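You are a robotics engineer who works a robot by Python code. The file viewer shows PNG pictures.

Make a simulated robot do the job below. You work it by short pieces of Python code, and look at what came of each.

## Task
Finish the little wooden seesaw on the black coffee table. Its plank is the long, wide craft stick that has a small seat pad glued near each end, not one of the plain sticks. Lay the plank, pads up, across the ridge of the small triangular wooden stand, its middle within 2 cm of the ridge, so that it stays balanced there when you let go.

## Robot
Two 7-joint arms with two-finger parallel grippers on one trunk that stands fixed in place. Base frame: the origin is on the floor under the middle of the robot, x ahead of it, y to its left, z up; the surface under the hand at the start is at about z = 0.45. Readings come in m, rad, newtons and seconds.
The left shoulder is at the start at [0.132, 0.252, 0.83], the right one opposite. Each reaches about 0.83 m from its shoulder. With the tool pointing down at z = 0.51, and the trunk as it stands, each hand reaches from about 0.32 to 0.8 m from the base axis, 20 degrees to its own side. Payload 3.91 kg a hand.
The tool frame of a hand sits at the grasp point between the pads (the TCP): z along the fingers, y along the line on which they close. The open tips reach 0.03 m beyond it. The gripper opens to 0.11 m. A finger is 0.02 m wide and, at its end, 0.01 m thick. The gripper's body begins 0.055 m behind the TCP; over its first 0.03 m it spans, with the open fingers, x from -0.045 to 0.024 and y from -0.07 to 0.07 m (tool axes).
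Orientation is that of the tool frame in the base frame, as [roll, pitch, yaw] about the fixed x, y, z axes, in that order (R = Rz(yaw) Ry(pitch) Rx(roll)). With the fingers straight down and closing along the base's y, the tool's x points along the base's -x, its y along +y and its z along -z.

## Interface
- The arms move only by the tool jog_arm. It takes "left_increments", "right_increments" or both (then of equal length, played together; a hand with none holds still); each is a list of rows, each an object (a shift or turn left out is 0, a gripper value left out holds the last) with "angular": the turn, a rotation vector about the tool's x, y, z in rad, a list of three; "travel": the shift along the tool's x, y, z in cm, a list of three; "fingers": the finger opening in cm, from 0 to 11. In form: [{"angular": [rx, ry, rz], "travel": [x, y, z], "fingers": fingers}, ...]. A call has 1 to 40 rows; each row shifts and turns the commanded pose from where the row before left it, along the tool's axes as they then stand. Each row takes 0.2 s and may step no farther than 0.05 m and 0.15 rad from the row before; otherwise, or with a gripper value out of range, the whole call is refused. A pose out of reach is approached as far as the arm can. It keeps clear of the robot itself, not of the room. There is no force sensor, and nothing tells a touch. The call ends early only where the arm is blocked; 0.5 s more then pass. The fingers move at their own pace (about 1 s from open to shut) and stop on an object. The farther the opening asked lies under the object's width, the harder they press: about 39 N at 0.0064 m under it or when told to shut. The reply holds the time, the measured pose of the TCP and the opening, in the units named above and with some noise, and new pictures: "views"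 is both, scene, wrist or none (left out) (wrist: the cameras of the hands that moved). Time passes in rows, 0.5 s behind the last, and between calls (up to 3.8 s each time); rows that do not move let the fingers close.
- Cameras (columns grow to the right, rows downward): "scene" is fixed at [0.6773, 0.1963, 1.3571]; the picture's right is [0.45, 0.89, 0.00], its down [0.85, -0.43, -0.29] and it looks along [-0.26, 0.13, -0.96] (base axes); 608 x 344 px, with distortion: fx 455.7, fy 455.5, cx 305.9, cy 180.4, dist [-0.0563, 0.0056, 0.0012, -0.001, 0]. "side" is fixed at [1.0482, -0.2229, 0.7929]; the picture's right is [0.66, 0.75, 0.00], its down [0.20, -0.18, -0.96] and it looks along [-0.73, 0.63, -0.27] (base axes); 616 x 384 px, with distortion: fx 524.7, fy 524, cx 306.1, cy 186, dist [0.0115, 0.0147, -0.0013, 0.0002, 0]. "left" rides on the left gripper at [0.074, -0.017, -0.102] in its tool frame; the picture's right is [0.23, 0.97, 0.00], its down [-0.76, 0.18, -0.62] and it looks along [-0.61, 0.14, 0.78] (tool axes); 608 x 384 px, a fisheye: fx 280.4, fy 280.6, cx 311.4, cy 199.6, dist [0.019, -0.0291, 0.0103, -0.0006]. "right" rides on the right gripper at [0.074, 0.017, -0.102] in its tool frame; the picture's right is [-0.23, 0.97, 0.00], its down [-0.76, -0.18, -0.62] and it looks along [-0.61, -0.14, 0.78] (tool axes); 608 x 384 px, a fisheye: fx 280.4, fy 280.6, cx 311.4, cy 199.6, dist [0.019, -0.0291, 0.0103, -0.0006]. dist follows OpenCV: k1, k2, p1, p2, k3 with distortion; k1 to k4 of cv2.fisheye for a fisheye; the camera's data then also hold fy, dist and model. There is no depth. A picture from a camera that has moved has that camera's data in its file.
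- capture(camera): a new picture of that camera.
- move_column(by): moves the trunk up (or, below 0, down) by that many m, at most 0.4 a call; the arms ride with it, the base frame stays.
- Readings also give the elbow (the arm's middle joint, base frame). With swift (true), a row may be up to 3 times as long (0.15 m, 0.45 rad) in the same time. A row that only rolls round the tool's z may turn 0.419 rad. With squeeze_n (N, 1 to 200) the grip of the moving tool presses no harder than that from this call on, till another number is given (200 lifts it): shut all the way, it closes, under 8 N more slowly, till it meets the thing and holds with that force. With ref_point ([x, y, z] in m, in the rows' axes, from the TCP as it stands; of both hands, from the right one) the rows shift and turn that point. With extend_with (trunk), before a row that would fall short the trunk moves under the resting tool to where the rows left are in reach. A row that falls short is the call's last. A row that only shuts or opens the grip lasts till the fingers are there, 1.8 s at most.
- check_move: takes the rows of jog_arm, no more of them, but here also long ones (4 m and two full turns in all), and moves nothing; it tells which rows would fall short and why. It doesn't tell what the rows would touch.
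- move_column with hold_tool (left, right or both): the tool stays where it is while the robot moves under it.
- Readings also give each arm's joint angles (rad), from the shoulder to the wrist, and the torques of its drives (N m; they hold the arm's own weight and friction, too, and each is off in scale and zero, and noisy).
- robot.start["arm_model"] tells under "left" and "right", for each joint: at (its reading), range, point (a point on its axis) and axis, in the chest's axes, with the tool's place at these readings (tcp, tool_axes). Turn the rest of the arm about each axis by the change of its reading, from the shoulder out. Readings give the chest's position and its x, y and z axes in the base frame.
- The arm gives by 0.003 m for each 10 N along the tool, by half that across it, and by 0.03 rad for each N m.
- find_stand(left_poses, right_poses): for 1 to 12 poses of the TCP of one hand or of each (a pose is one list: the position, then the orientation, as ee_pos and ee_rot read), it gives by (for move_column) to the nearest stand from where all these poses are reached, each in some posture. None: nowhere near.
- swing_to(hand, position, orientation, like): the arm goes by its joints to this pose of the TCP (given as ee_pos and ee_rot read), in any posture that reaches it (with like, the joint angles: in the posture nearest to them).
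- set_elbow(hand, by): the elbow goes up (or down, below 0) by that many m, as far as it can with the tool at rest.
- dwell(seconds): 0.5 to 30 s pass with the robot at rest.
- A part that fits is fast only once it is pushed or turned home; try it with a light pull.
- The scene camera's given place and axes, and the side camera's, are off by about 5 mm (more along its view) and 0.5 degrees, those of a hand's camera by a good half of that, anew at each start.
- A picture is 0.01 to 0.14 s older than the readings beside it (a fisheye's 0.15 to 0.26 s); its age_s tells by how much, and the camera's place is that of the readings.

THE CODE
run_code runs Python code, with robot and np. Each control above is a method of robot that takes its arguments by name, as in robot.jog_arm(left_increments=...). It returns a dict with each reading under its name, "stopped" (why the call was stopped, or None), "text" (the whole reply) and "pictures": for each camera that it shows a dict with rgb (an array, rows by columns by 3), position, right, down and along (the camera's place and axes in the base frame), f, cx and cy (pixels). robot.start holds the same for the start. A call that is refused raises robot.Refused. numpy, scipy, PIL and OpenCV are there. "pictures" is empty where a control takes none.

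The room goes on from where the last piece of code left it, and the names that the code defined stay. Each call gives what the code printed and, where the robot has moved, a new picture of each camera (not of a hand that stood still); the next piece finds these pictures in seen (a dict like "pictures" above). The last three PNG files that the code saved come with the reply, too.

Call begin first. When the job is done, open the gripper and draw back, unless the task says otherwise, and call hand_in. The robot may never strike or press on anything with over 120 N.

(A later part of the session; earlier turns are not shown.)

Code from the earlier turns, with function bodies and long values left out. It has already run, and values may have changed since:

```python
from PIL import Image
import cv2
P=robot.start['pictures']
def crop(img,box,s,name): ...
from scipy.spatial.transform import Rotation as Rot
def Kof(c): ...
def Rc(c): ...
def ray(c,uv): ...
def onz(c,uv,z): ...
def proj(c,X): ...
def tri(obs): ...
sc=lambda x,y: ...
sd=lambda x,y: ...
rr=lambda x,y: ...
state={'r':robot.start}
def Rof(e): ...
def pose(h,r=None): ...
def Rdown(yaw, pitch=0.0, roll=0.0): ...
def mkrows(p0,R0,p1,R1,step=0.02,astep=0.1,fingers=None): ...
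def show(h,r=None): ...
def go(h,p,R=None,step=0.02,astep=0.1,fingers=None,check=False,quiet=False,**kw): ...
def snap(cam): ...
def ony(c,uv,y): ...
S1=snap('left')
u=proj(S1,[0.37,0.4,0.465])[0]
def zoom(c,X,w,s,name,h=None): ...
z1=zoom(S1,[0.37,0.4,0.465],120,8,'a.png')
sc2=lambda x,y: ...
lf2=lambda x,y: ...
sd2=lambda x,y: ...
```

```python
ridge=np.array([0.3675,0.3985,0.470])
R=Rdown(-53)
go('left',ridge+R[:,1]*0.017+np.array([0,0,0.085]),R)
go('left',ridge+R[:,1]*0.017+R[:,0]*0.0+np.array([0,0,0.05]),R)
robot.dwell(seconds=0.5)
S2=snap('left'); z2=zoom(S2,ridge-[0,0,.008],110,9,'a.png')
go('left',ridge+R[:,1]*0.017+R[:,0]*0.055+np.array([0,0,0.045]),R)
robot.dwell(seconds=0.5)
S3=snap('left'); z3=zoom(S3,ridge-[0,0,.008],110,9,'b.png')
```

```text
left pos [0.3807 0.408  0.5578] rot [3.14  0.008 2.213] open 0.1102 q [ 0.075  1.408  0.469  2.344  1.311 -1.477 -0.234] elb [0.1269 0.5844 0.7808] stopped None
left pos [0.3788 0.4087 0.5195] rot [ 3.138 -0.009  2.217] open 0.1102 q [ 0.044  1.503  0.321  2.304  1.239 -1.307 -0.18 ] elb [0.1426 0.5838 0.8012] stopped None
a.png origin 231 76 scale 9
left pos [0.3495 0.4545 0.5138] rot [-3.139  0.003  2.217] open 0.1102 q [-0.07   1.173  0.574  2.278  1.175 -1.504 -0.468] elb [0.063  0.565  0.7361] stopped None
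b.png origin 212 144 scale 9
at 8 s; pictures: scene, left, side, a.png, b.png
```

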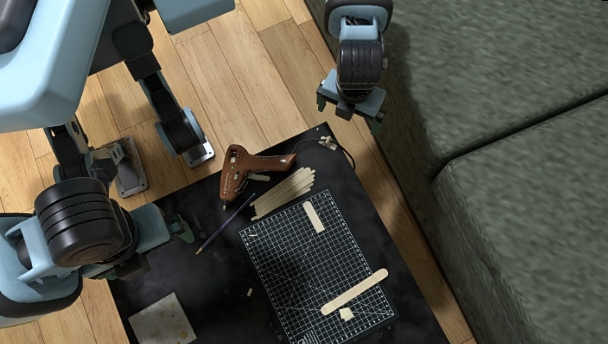

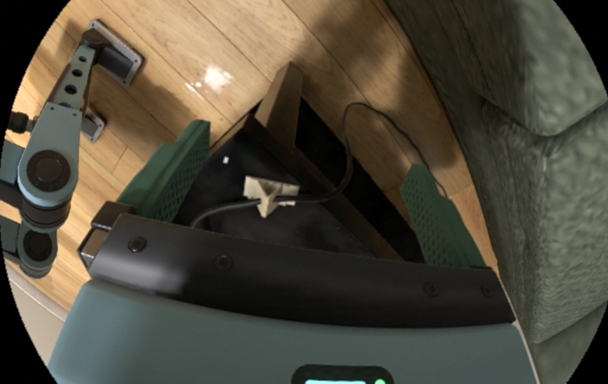

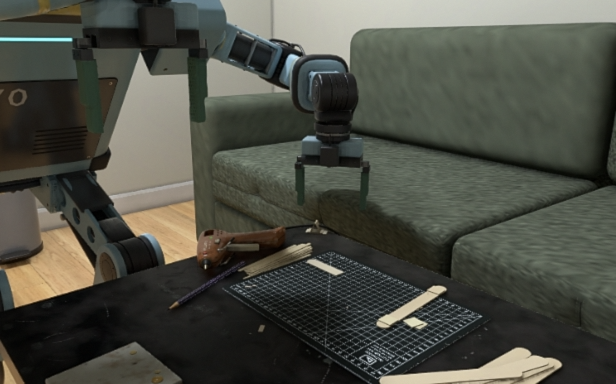

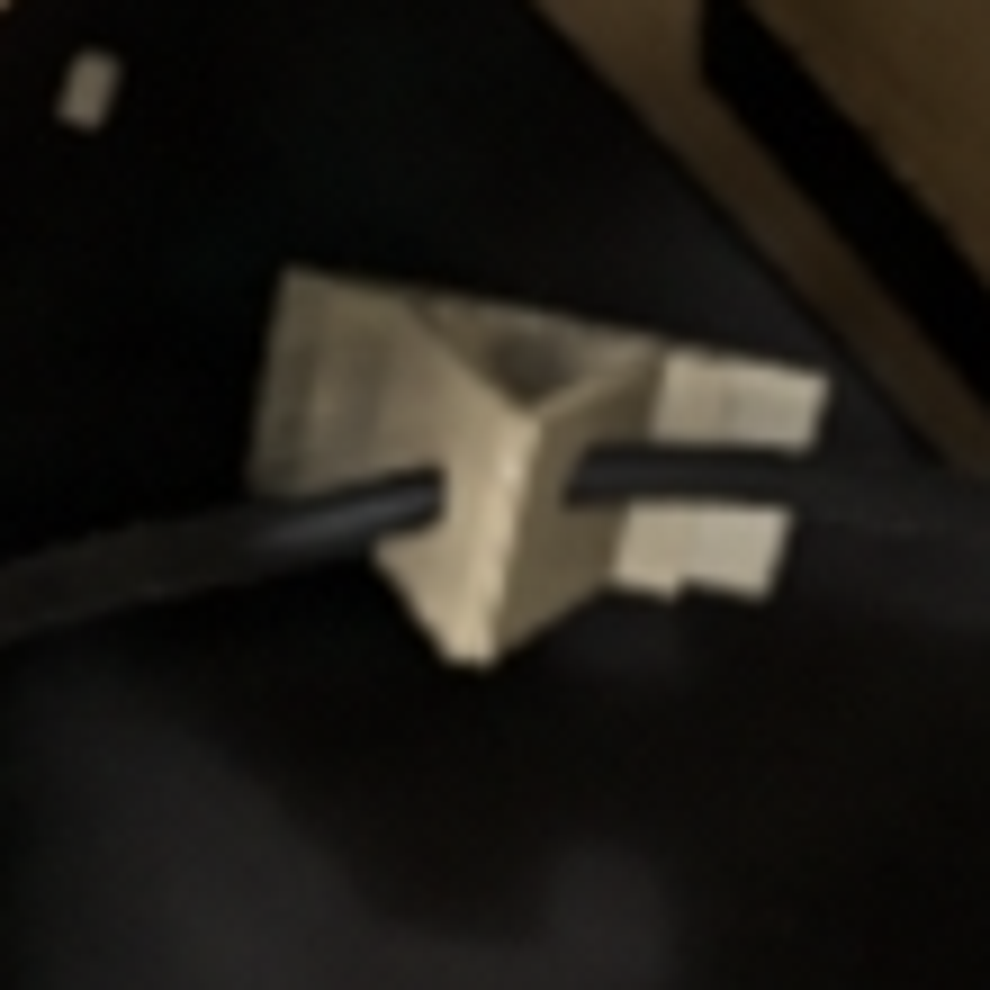

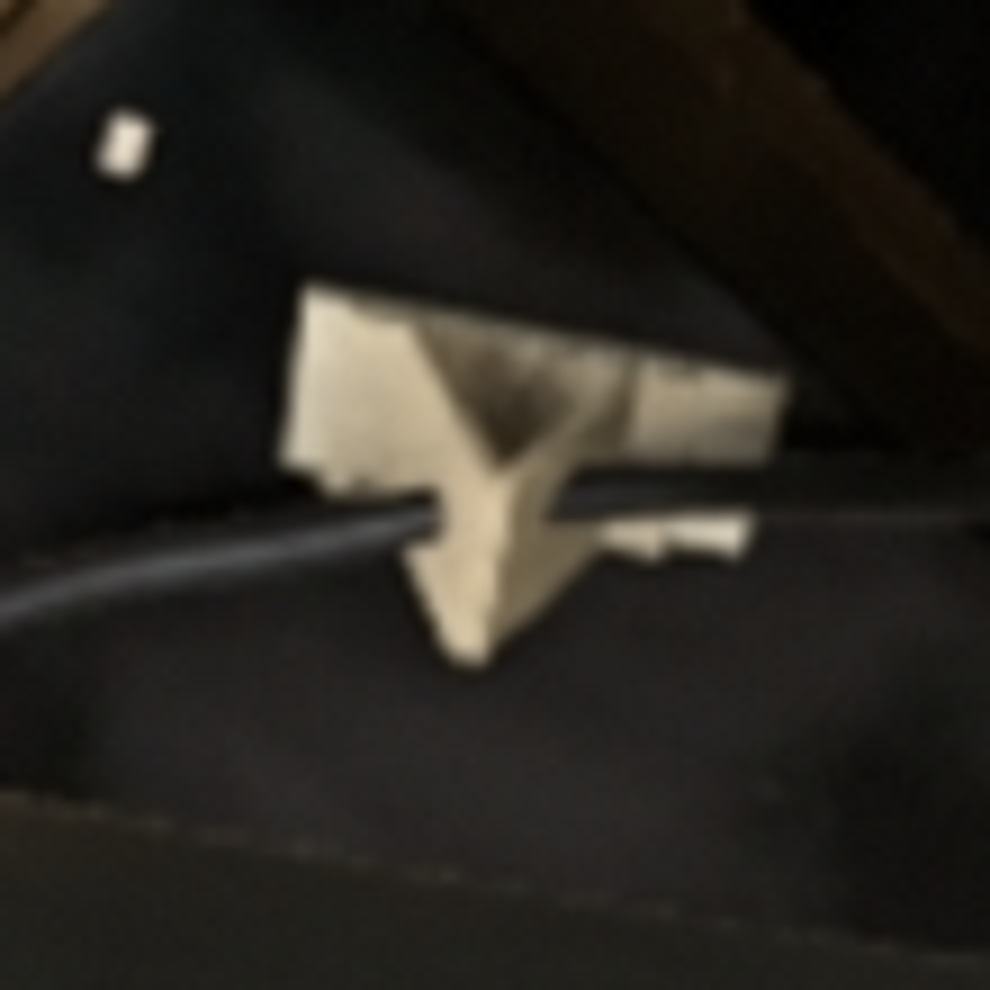

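```python
print('ridge near',tri([(S2,z2(524,420)),(S3,z3(503,485)),(S1,z1(585,437))]))
print('ridge far',tri([(S2,z2(472,662)),(S3,z3(468,660)),(S1,z1(390,515))]))
print('b1',tri([(S2,z2(288,268)),(S3,z3(306,285)),(S1,z1(490,182))]))
print('b2',tri([(S2,z2(832,378)),(S3,z3(790,382)),(S1,z1(648,537))]))
print('b3',tri([(S2,z2(768,603)),(S3,z3(742,560)),(S1,z1(485,603))]))
print('b4',tri([(S2,z2(247,490)),(S3,z3(280,465)),(S1,z1(310,263))]))
go('left',[0.36,0.43,0.60],Rdown(-30))
go('left',[0.62,0.32,0.58],Rdown(5),check=True)
```

```text
ridge near (array([0.3611, 0.4067, 0.4716]), [0.0003, 0.0005, 0.0007])
ridge far (array([0.3723, 0.3915, 0.4708]), [0.0005, 0.0004, 0.0003])
b1 (array([0.3465, 0.3945, 0.4495]), [0.0007, 0.0006, 0.001])
b2 (array([0.3788, 0.4185, 0.45  ]), [0.0006, 0.0006, 0.0006])
b3 (array([0.3893, 0.4039, 0.4517]), [0.0005, 0.0006, 0.0007])
b4 (array([0.3573, 0.3797, 0.4503]), [0.0009, 0.0007, 0.0005])
left pos [0.3618 0.4307 0.6005] rot [ 3.14  -0.002  2.621] open 0.1102 q [ 0.065  1.239  0.716  2.388  1.375 -1.731  0.061] elb [0.0908 0.5742 0.7458] stopped None
every row is in reach
at 9 s; pictures: scene, left, side
```

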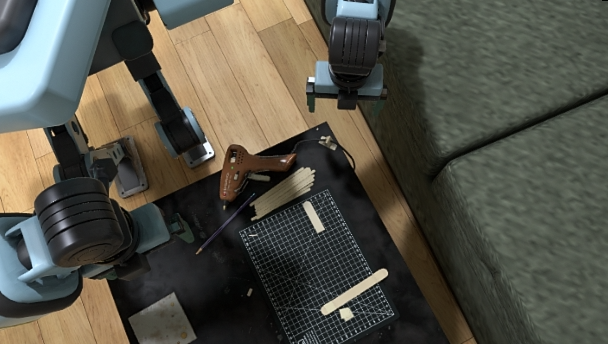

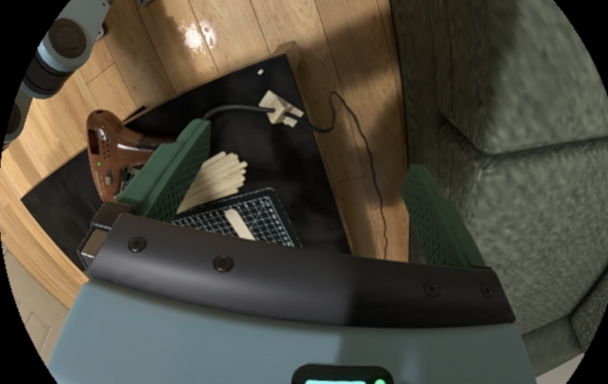

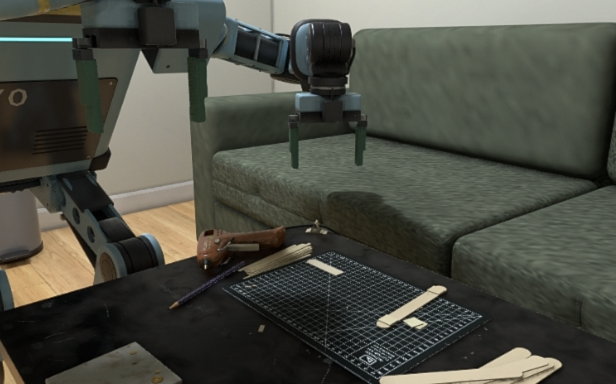

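```python
plank=np.array([0.662,0.303,0.455])
R=Rdown(5)
go('left',[0.62,0.32,0.58],R,step=0.025)
go('left',plank+R[:,1]*0.017+R[:,0]*0.0+[0,0,0.06],R)
robot.dwell(seconds=0.5)
K1=snap('left'); k1=zoom(K1,plank,300,5,'a.png',140)
go('left',plank+R[:,1]*0.017+R[:,0]*0.06+[0,0,0.05],R)
robot.dwell(seconds=0.5)
K2=snap('left'); k2=zoom(K2,plank,300,5,'b.png',140)
```

```text
left pos [0.6184 0.3209 0.5816] rot [-3.137 -0.007 -3.051] open 0.1102 q [-0.394  2.416  0.759  1.562  1.922 -1.061  0.71 ] elb [0.3821 0.4581 0.9171] stopped None
left pos [0.6624 0.3174 0.5153] rot [-3.139  0.004 -3.06 ] open 0.1102 q [-0.679  2.492  0.953  1.286  1.834 -1.07   0.623] elb [0.412  0.4353 0.8395] stopped None
a.png origin 140 55 scale 5
left pos [0.6009 0.3161 0.5044] rot [ 3.137  0.003 -3.05 ] open 0.1102 q [-0.607  2.374  0.867  1.588  1.71  -0.998  0.826] elb [0.3863 0.4678 0.8589] stopped None
b.png origin 117 137 scale 5
at 15 s; pictures: scene, left, side, a.png, b.png
```

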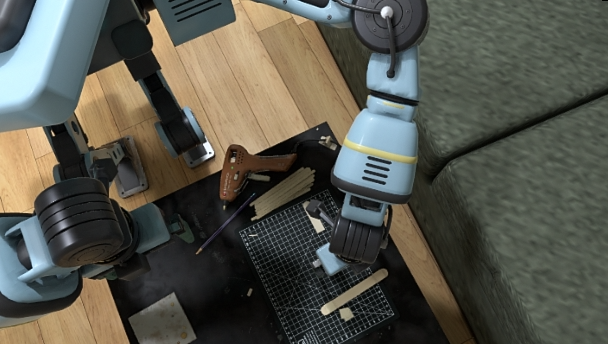

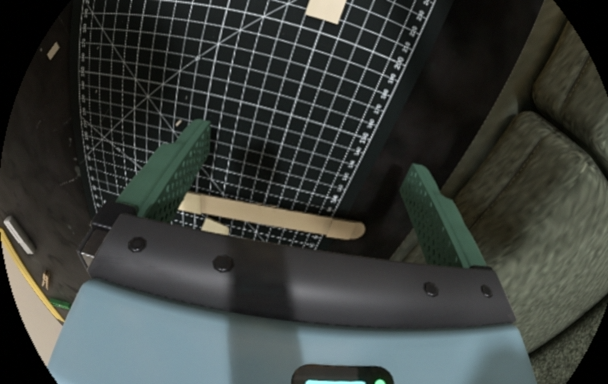

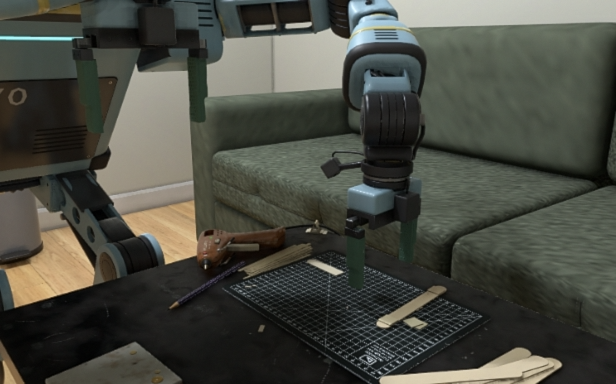

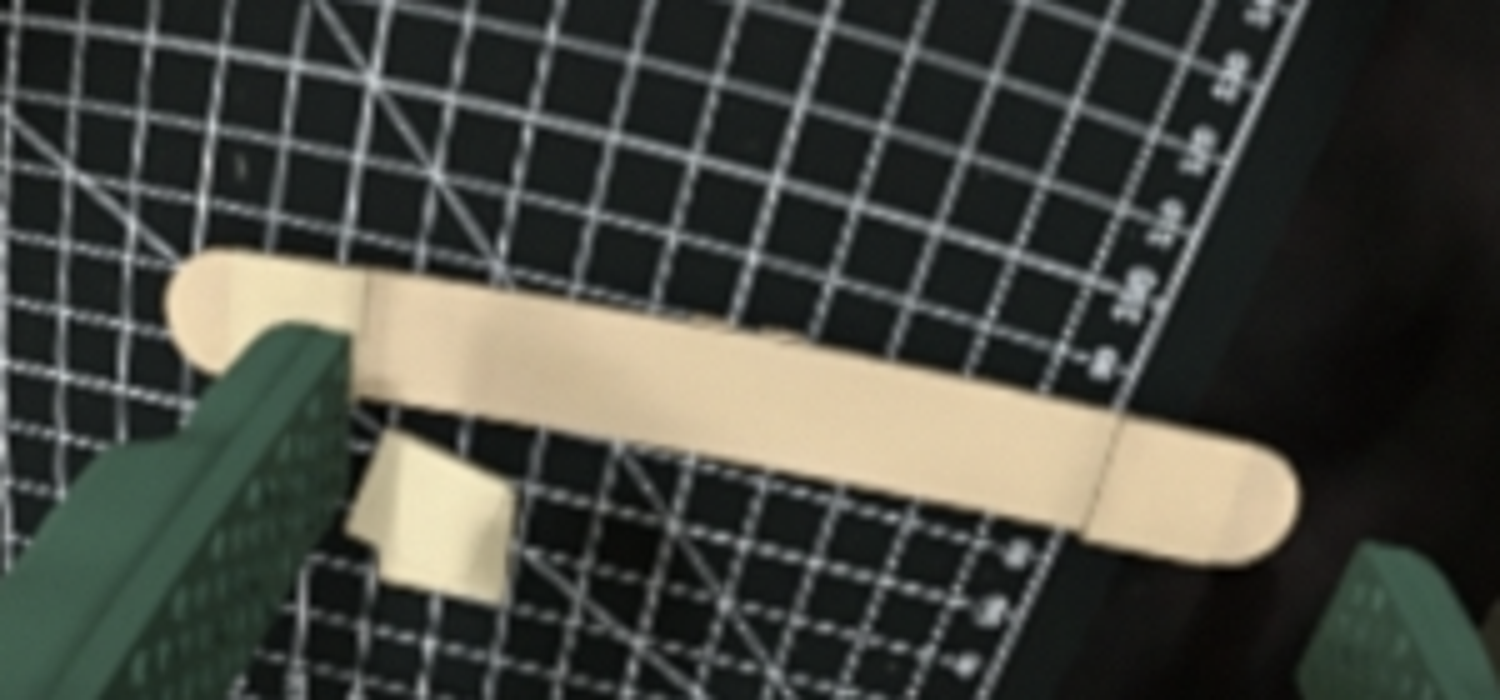

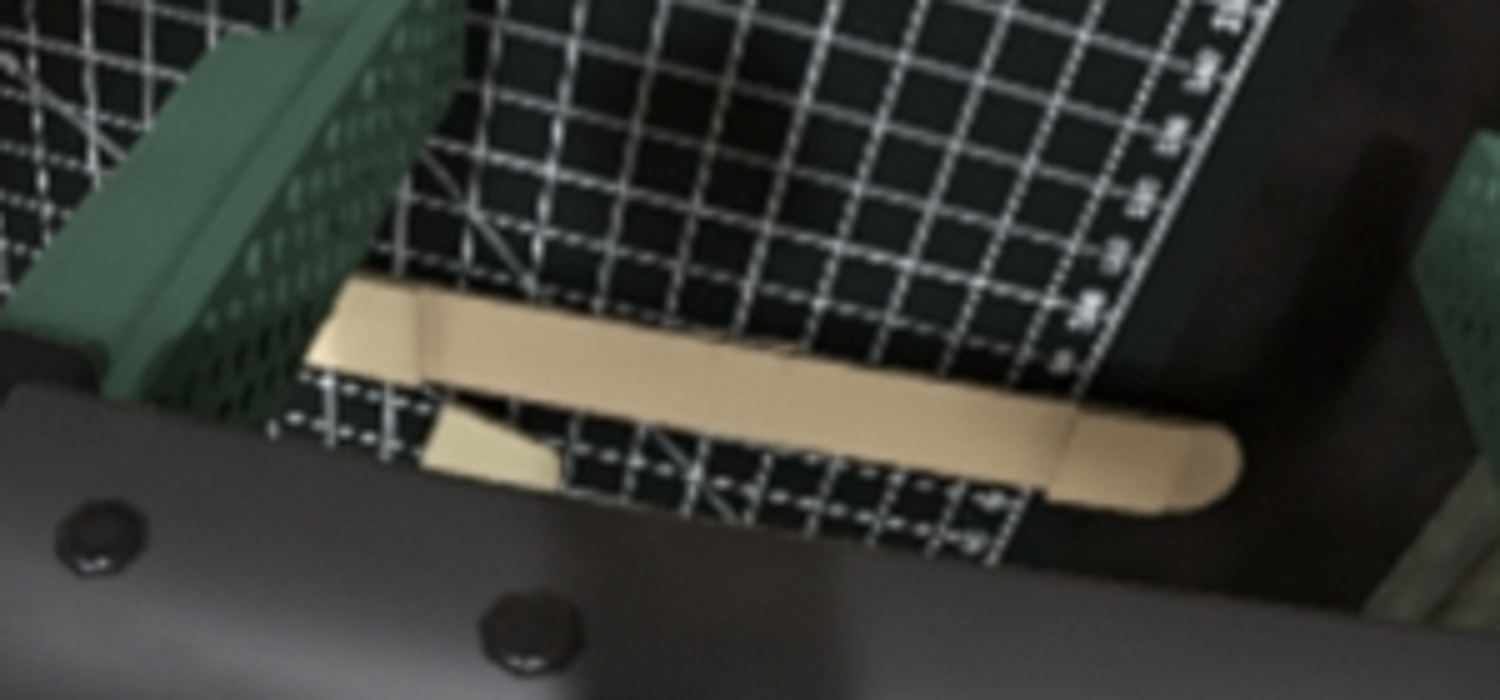

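```python
print('end+',tri([(K1,k1(1300,497)),(K2,k2(1243,463))]))
print('pad+ inner far',tri([(K1,k1(1086,540)),(K2,k2(1048,498))]))
print('pad- inner near',tri([(K1,k1(368,270)),(K2,k2(420,290))]))
for z in (0.454,0.456):
  print(z,onz(K1,k1(165,303),z),onz(K1,k1(1300,497),z),onz(K1,k1(705,322),z),onz(K1,k1(780,335),z))
R=Rdown(95)
go('left',[0.64,0.32,0.55],Rdown(5))
go('left',[0.661,0.325,0.545],R,check=True)
```

```text
end+ (array([0.6566, 0.3769, 0.4588]), [0.0004, 0.0004])
pad+ inner far (array([0.6721, 0.3514, 0.4594]), [0.0001, 0.0001])
pad- inner near (array([0.6615, 0.2541, 0.4601]), [0.0005, 0.0005])
0.454 [0.6753 0.2242 0.454 ] [0.6586 0.379  0.454 ] [0.6599 0.2956 0.454 ] [0.6589 0.3051 0.454 ]
0.456 [0.6743 0.2251 0.456 ] [0.6578 0.3779 0.456 ] [0.659  0.2956 0.456 ] [0.658 0.305 0.456]
left pos [0.638  0.3177 0.548 ] rot [ 3.136 -0.001 -3.059] open 0.1102 q [-0.569  2.424  0.92   1.447  1.82  -1.103  0.698] elb [0.3957 0.4527 0.8717] stopped None
every row is in reach
at 16 s; pictures: scene, left, side
```

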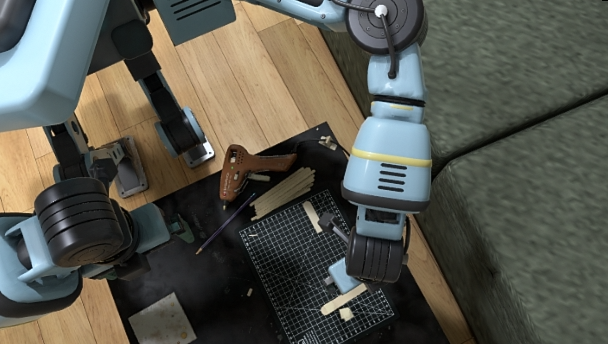

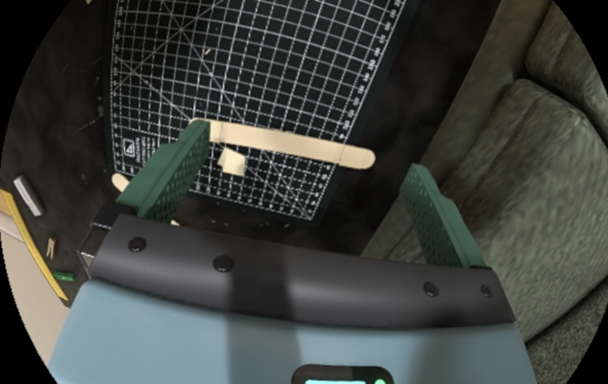

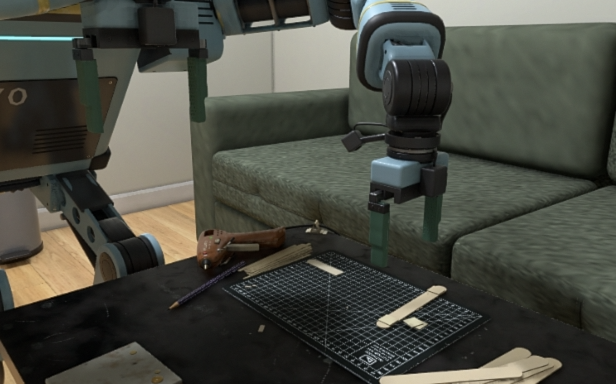

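```python
def meas(h,n=8,verbose=False):
    ps=[];rs=[]
    for i in range(n):
        r=robot.capture(camera='scene') if False else robot.dwell(seconds=0.5)
        ps.append(r[h+'_ee_pos']);rs.append(r[h+'_ee_rot'])
    state['r']=r
    ps=np.array(ps);Rs=Rot.from_euler('xyz',rs);Rm=Rs.mean()
    if verbose: print(ps,ps.std(0),(Rm.inv()*Rs).as_rotvec().std(0))
    return ps.mean(0),Rm.as_matrix()
p,Rm=meas('left',8,True)
r=robot.capture(camera='left');print(r.keys());print(r['text'])
K3=r['pictures']['left']
R=Rdown(96)
go('left',[0.662,0.323,0.545],R,astep=0.12,fingers=5.0)
robot.dwell(seconds=0.5)
K4=snap('left'); k4=zoom(K4,[0.665,0.302,0.457],200,4,'a.png',280)
```

```text
[[0.6378 0.3175 0.5479]
 [0.6378 0.3176 0.5479]
 [0.6378 0.3177 0.5479]
 [0.6378 0.3176 0.5479]
 [0.6378 0.3176 0.5479]
 [0.6378 0.3176 0.5479]
 [0.6378 0.3176 0.5479]
 [0.6378 0.3176 0.5479]] [0. 0. 0.] [0. 0. 0.]
dict_keys(['stopped', 'text', 'taken', 'pictures'])
taken
left pos [0.663  0.3241 0.5473] rot [ 3.14  -0.004 -1.465] open 0.0497 q [-0.583  2.482  0.895  1.311  1.906 -1.096  2.189] elb [0.4111 0.436  0.8677] stopped None
a.png origin 218 -51 scale 4
at 24 s; pictures: scene, left, side, a.png
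```

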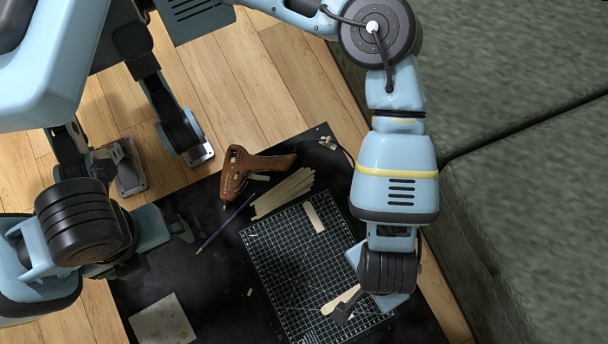

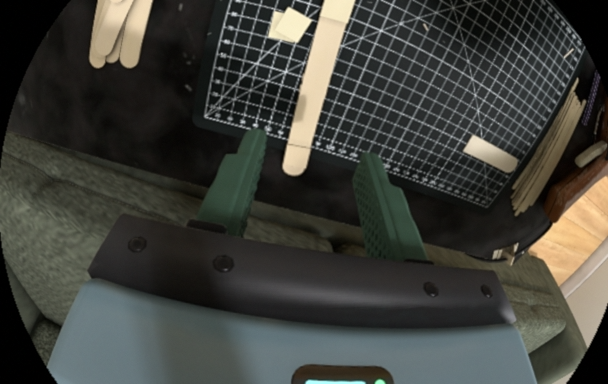

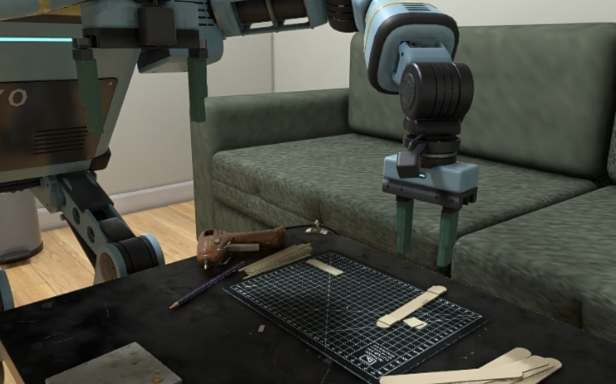

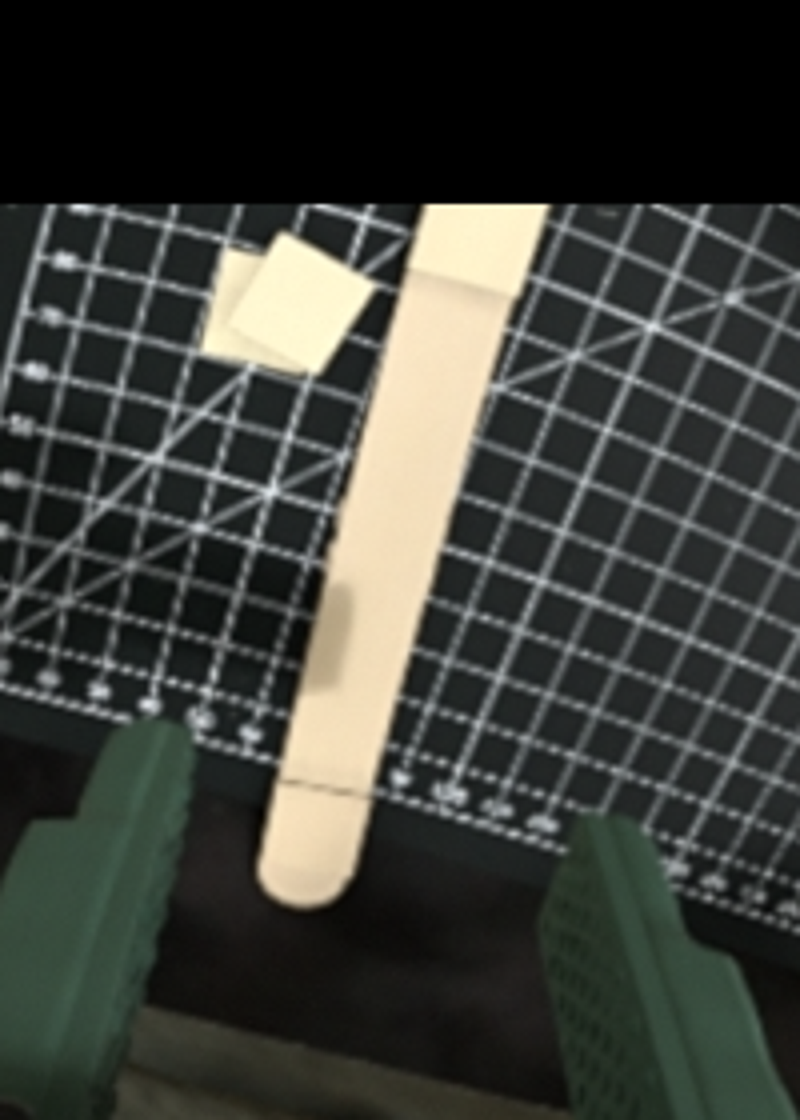

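```python
def ortho(c,cx,cy,z,w,h,res=0.0002,yaw=0):
    # image right = +Y', image down = +X'
    a=np.radians(yaw);ex=np.array([np.cos(a),np.sin(a),0]);ey=np.array([-np.sin(a),np.cos(a),0])
    W=int(w/res);H=int(h/res)
    jj,ii=np.meshgrid(np.arange(W),np.arange(H))
    X=np.array([cx,cy,z])+((ii-H/2)*res)[...,None]*ex+((jj-W/2)*res)[...,None]*ey
    u=proj(c,X.reshape(-1,3)).reshape(H,W,2).astype(np.float32)
    im=cv2.remap(c['rgb'],u[...,0],u[...,1],cv2.INTER_CUBIC)
    return im,(lambda x,y:np.array([cx,cy,z])+(y-H/2)*res*ex+(x-W/2)*res*ey)
ims=[ortho(c,0.665,0.30,0.457,0.2,0.06,0.0002)[0] for c in (K1,K2,K3,K4)]
for im in ims:
    for j in range(0,im.shape[1],50): im[148:153,j]=(255,0,0)
    im[:,500:501]=(255,0,0)
Image.fromarray(np.vstack(ims)).save('a.png')
```

```text
at 24 s; pictures: a.png
```

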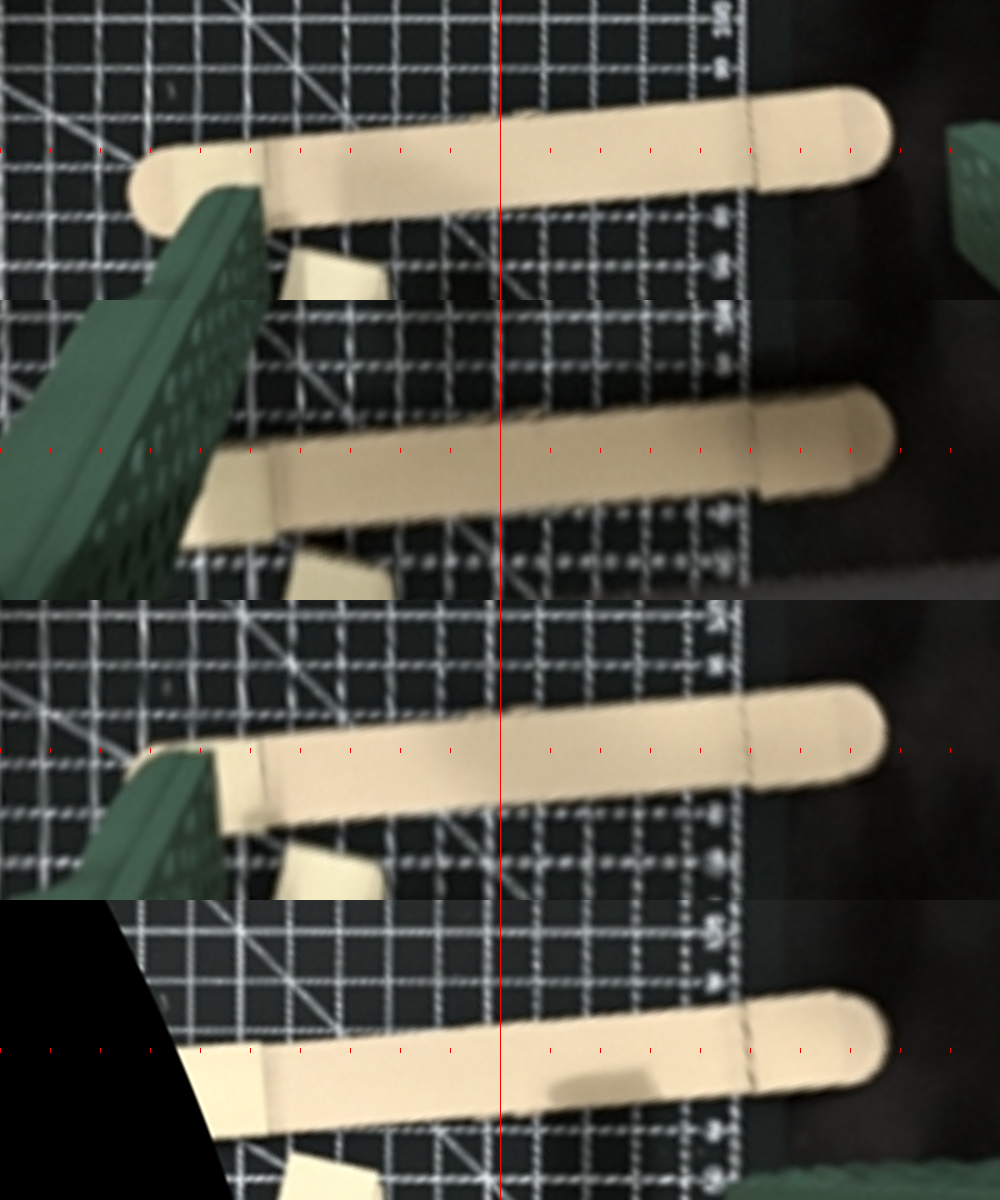

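```python
def toolcam(c,p,R):
    d=dict(c); d['position']=R.T@(c['position']-p)
    for k in ('right','down','along'): d[k]=R.T@c[k]
    return d
p,Rm=meas('left',1)
K4=snap('left')
TC=toolcam(K4,p,Rm);print({k:TC[k] for k in ('position','right','down','along')})
def marks(c,pts,box,s,name):
    im=np.array(Image.fromarray(c['rgb']).crop(box).resize(((box[2]-box[0])*s,(box[3]-box[1])*s),Image.BICUBIC))
    im=(255*(im/255.)**0.7).astype(np.uint8)
    for u in proj(c,pts):
        cv2.circle(im,(int((u[0]-box[0]+.5)*s),int((u[1]-box[1]+.5)*s)),3,(255,0,0),-1)
    Image.fromarray(im).save(name)
def fpts(o): return [[x,s*(o/2+dy),0.03] for x in (-0.01,0.01) for s in (-1,1) for dy in (0,0.01)]
marks(TC,fpts(0.0497),(220,110,420,210),7,'a.png')
T3=dict(TC);T3['rgb']=K3['rgb']
marks(T3,fpts(0.1102),(170,100,460,220),5,'b.png')
```

```text
{'position': array([ 0.0741, -0.018 , -0.1015]), 'right': array([ 0.2273,  0.9737, -0.0024]), 'down': array([-0.7611,  0.1761, -0.6243]), 'along': array([-0.6074,  0.1438,  0.7813])}
at 25 s; pictures: scene, side, a.png, b.png
```

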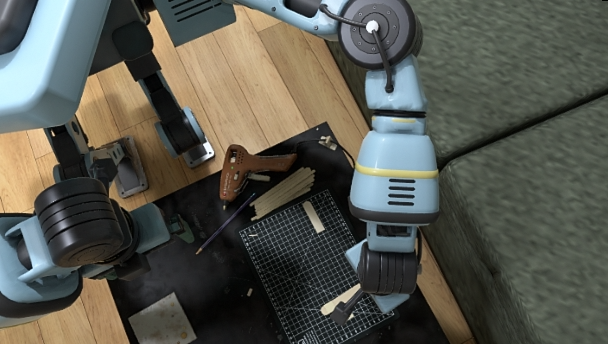

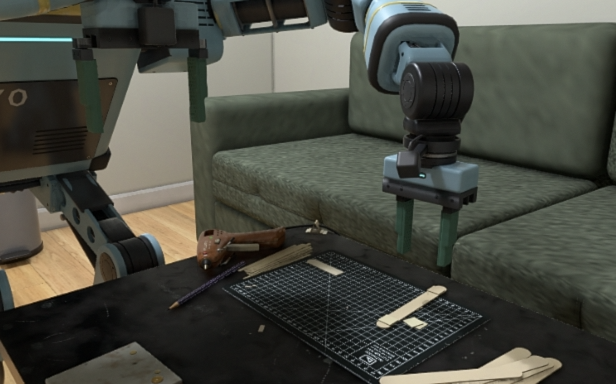

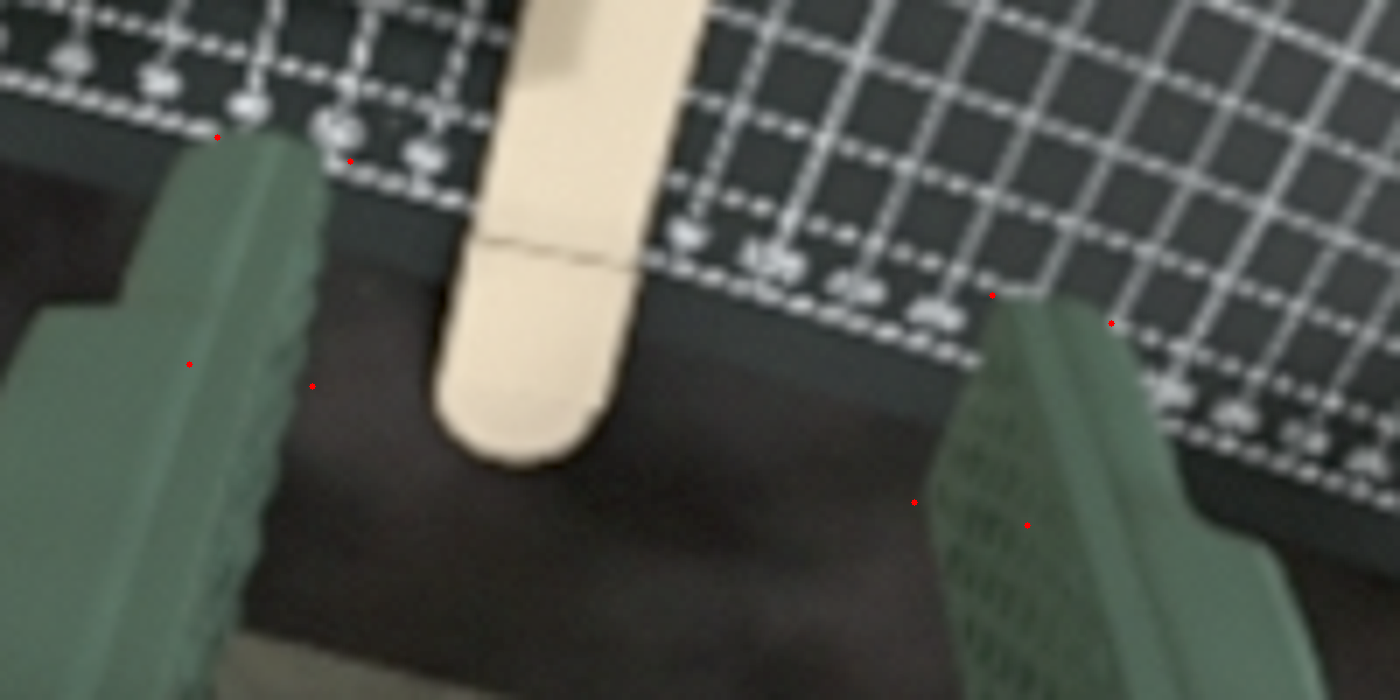

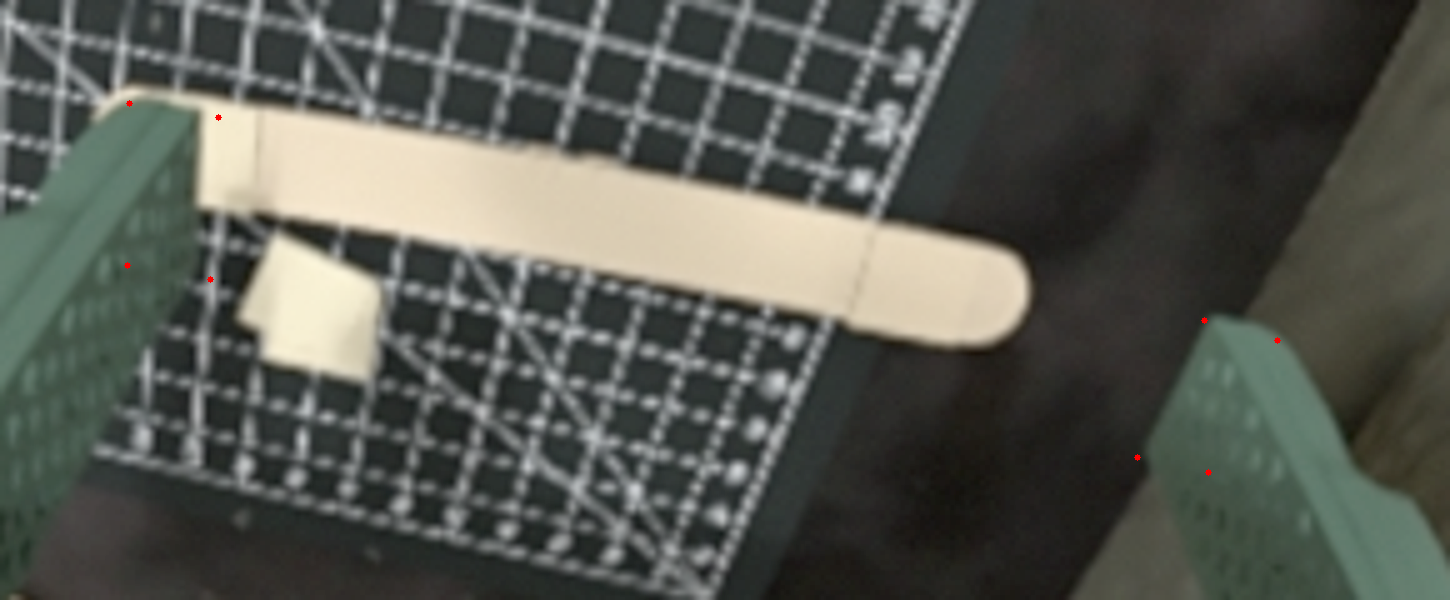

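```python
def fine(h,p,R,it=2,tol=0.0005,**kw):
    for i in range(it):
        p0,R0=pose(h)
        if np.linalg.norm(p0-p)<tol and Rot.from_matrix(R0.T@R).magnitude()<0.004: break
        go(h,p,R,quiet=True,**kw)
    show(h)
Rg=Rdown(94.7)
go('left',[0.6665,0.3225,0.50],Rg,step=0.01,fingers=4.0)
fine('left',np.array([0.6665,0.3225,0.50]),Rg)
robot.dwell(seconds=0.5)
K5=snap('left')
im,f=ortho(K5,0.665,0.30,0.457,0.2,0.08,0.0002)
for j in range(0,im.shape[1],50): im[198:203,j]=(255,0,0)
Image.fromarray(im).save('a.png')
SD=snap('side');zoom(SD,[0.667,0.32,0.46],100,10,'b.png',80)
```

```text
left pos [0.6675 0.3218 0.4991] rot [ 3.141 -0.002 -1.477] open 0.0399 q [-0.703  2.506  0.949  1.236  1.854 -1.058  2.168] elb [0.4171 0.4313 0.8322] stopped None
left pos [0.667  0.3219 0.5005] rot [-3.138  0.004 -1.487] open 0.0399 q [-0.695  2.505  0.942  1.251  1.843 -1.054  2.175] elb [0.4171 0.4296 0.8327] stopped None
b.png origin 374 255 scale 10
at 28 s; pictures: scene, left, side, a.png, b.png
```

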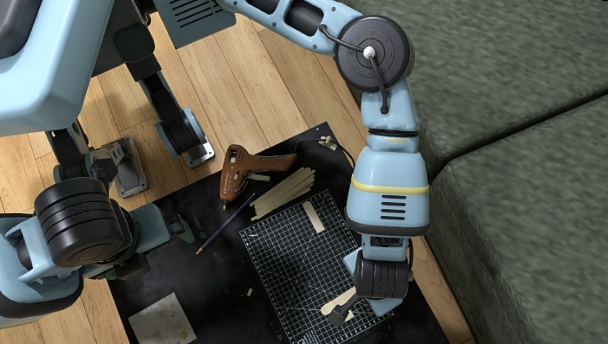

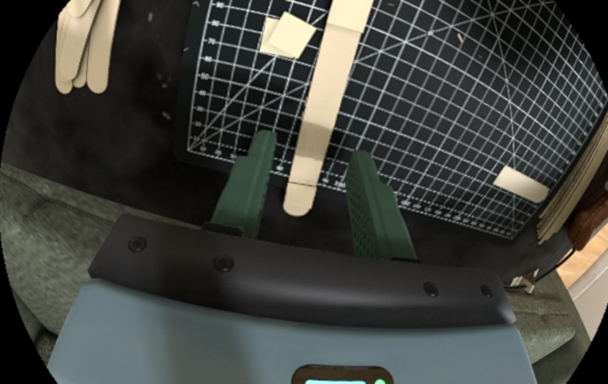

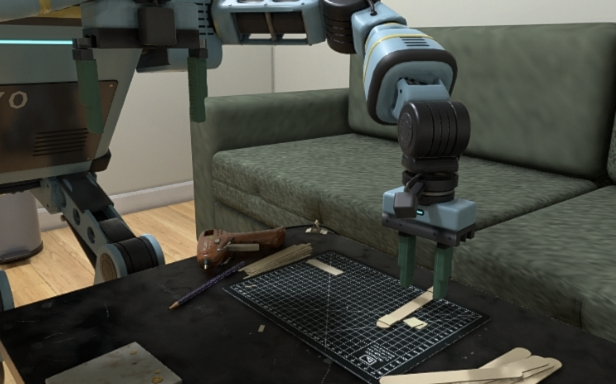

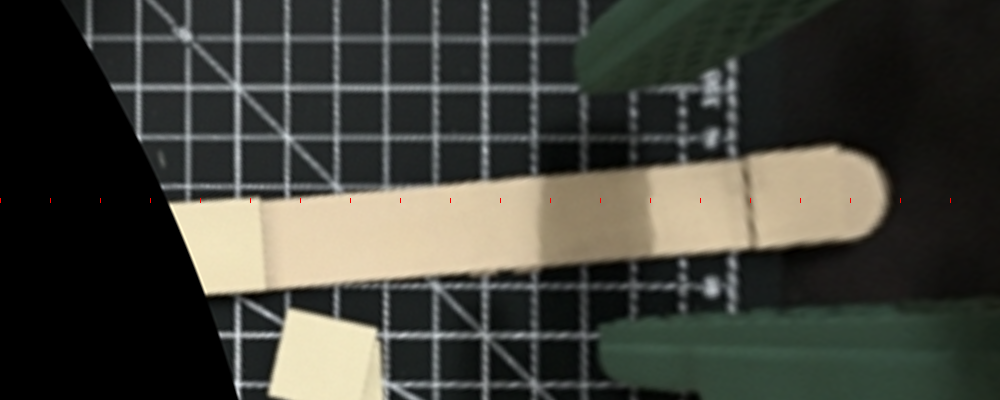

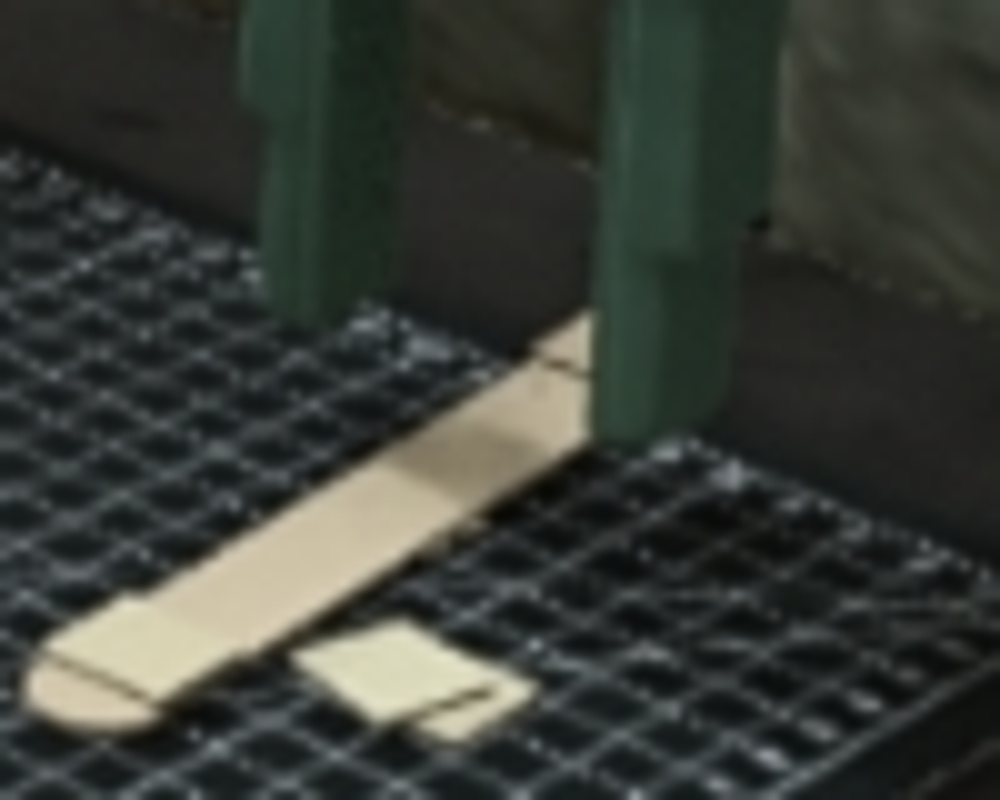

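```python
def nudge(h,d,rv=(0,0,0),n=1,**kw):
    p0,R0=pose(h)
    row={'travel':[float(a) for a in 100*R0.T@np.array(d,float)/n],'angular':[float(a) for a in R0.T@np.array(rv,float)/n]}
    r=robot.jog_arm(**{h+'_increments':[row]*n},**kw);state['r']=r
    if r['stopped']: print(r['text'])
    return r
def line(h):
    r=state['r'];print(np.array(r[h+'_ee_pos']),np.array(r[h+'_ee_rot']),r[h+'_opening'],np.array(r[h+'_joint torques']))
nudge('left',[0.0008,0.0003,-0.008],n=4);line('left')
for i in range(6):
    nudge('left',[0,0,-0.001]);line('left')
K6=snap('left')
crop(K6['rgb'],(220,60,420,230),6,'a.png')
SD=snap('side');zoom(SD,[0.667,0.32,0.46],100,10,'b.png',80)
```

```text
[0.6678 0.3219 0.4922] [-3.138  0.004 -1.487] 0.0399 [19.44 -0.05  5.28 -2.96  0.15 -0.05  0.2 ]
[0.6679 0.3218 0.4922] [-3.138  0.004 -1.487] 0.0399 [19.78 -0.37  5.17 -2.56  0.15 -0.15  0.18]
[0.6674 0.3221 0.4921] [-3.138  0.004 -1.487] 0.0399 [19.5  -0.15  5.11 -2.56  0.17 -0.08  0.18]
[0.6675 0.3221 0.491 ] [-3.138  0.004 -1.489] 0.0399 [19.62 -0.09  5.57 -2.6   0.17 -0.08  0.16]
[0.6664 0.3228 0.4904] [-3.138  0.004 -1.487] 0.0399 [19.91 -0.36  4.92 -2.53  0.1  -0.11  0.22]
[0.6672 0.321  0.4875] [-3.138  0.004 -1.487] 0.0399 [19.69 -0.25  5.09 -2.65  0.11 -0.09  0.16]
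[0.6678 0.3206 0.4874] [-3.138  0.004 -1.489] 0.0399 [19.98 -0.34  5.29 -2.68  0.13 -0.08  0.17]
b.png origin 374 255 scale 10
at 31 s; pictures: scene, left, side, a.png, b.png
```

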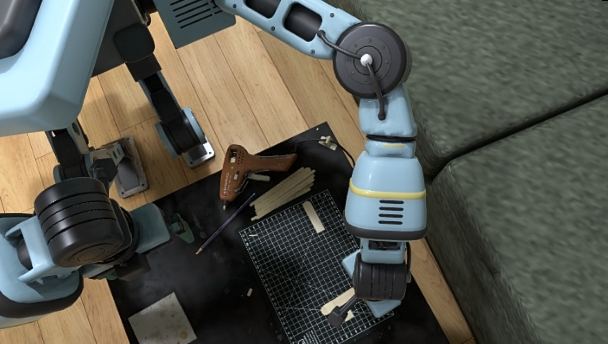

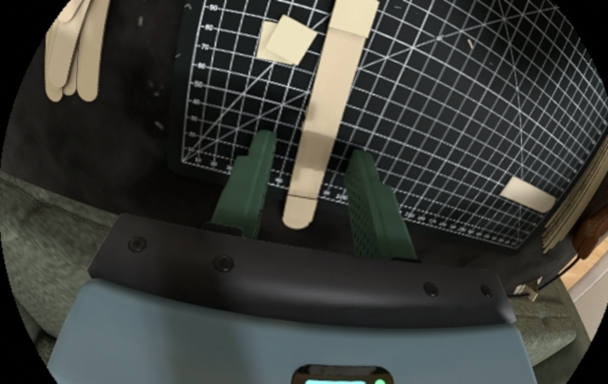

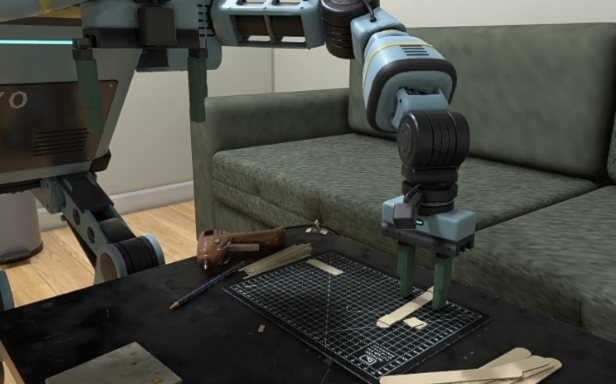

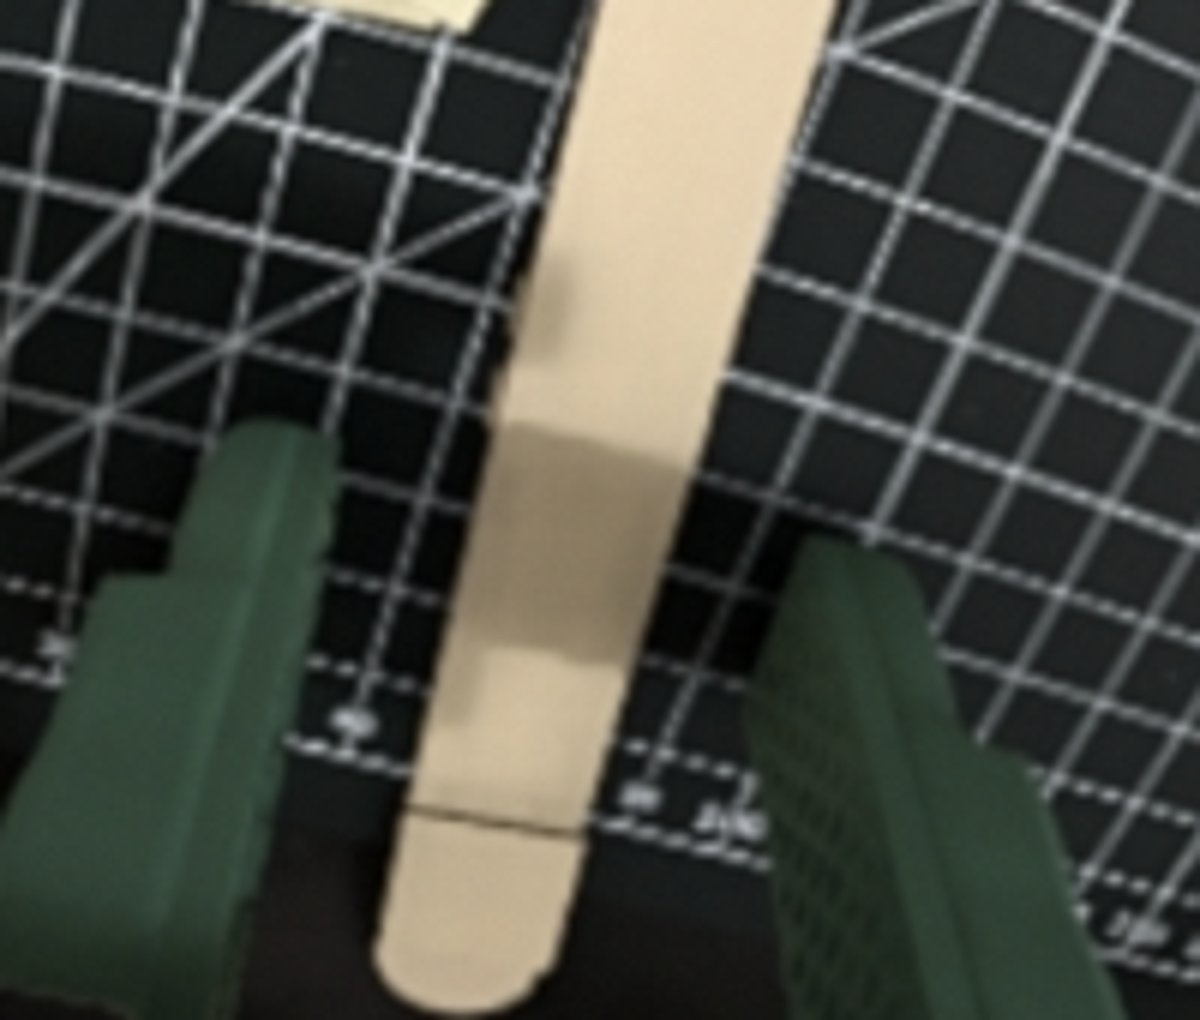

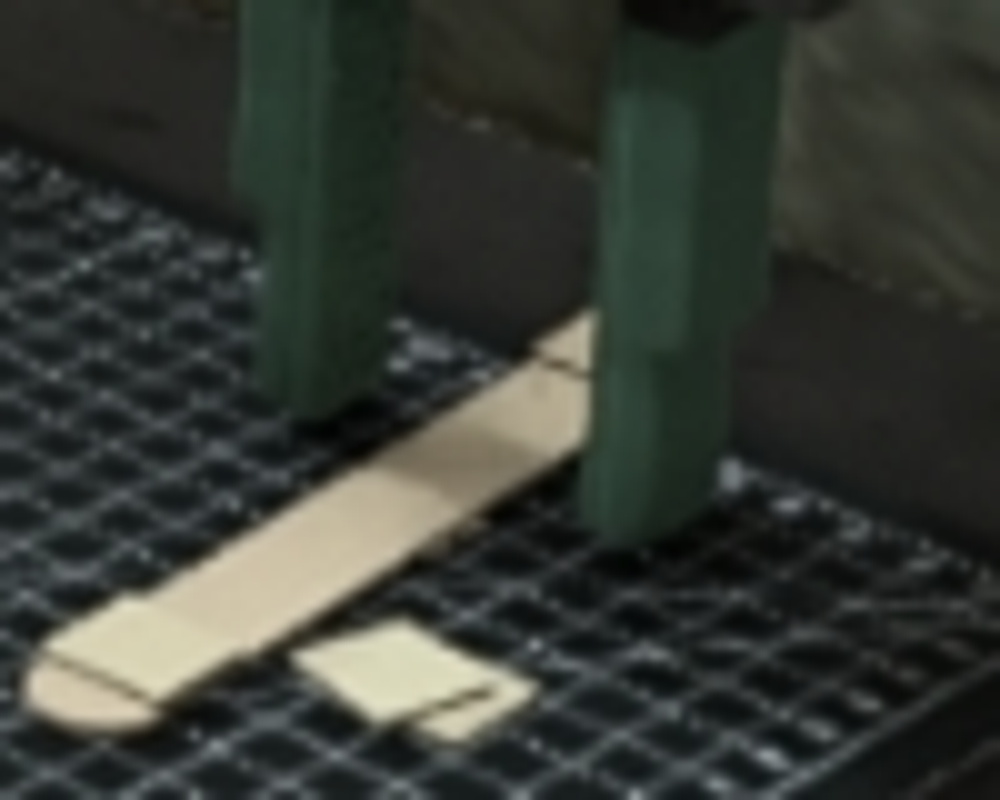

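```python
for i in range(5):
    nudge('left',[0.0002,0.0002,-0.001]);line('left')
    if state['r']['left_joint torques'][0]<18.3: break
K6=snap('left')
crop(K6['rgb'],(220,60,420,230),6,'a.png')
SD=snap('side');zoom(SD,[0.667,0.32,0.46],100,10,'b.png',80)
```

```text
[0.6692 0.3224 0.4851] [-3.138  0.004 -1.487] 0.0399 [19.8  -0.29  5.16 -2.4   0.12 -0.08  0.18]
[0.6679 0.322  0.4869] [-3.138  0.004 -1.487] 0.0399 [20.27 -0.79  5.21 -2.3   0.11 -0.06  0.19]
[0.6662 0.3232 0.4844] [-3.138  0.004 -1.487] 0.0399 [19.53 -0.11  5.37 -2.68  0.19 -0.08  0.17]
[0.6696 0.3219 0.4832] [-3.138  0.004 -1.487] 0.0399 [19.89 -0.49  5.3  -2.73  0.19 -0.11  0.14]
[0.6697 0.3219 0.4828] [-3.138  0.004 -1.487] 0.0399 [19.3  -0.26  5.13 -2.77  0.21 -0.13  0.12]
b.png origin 374 255 scale 10
at 34 s; pictures: scene, left, side, a.png, b.png
```

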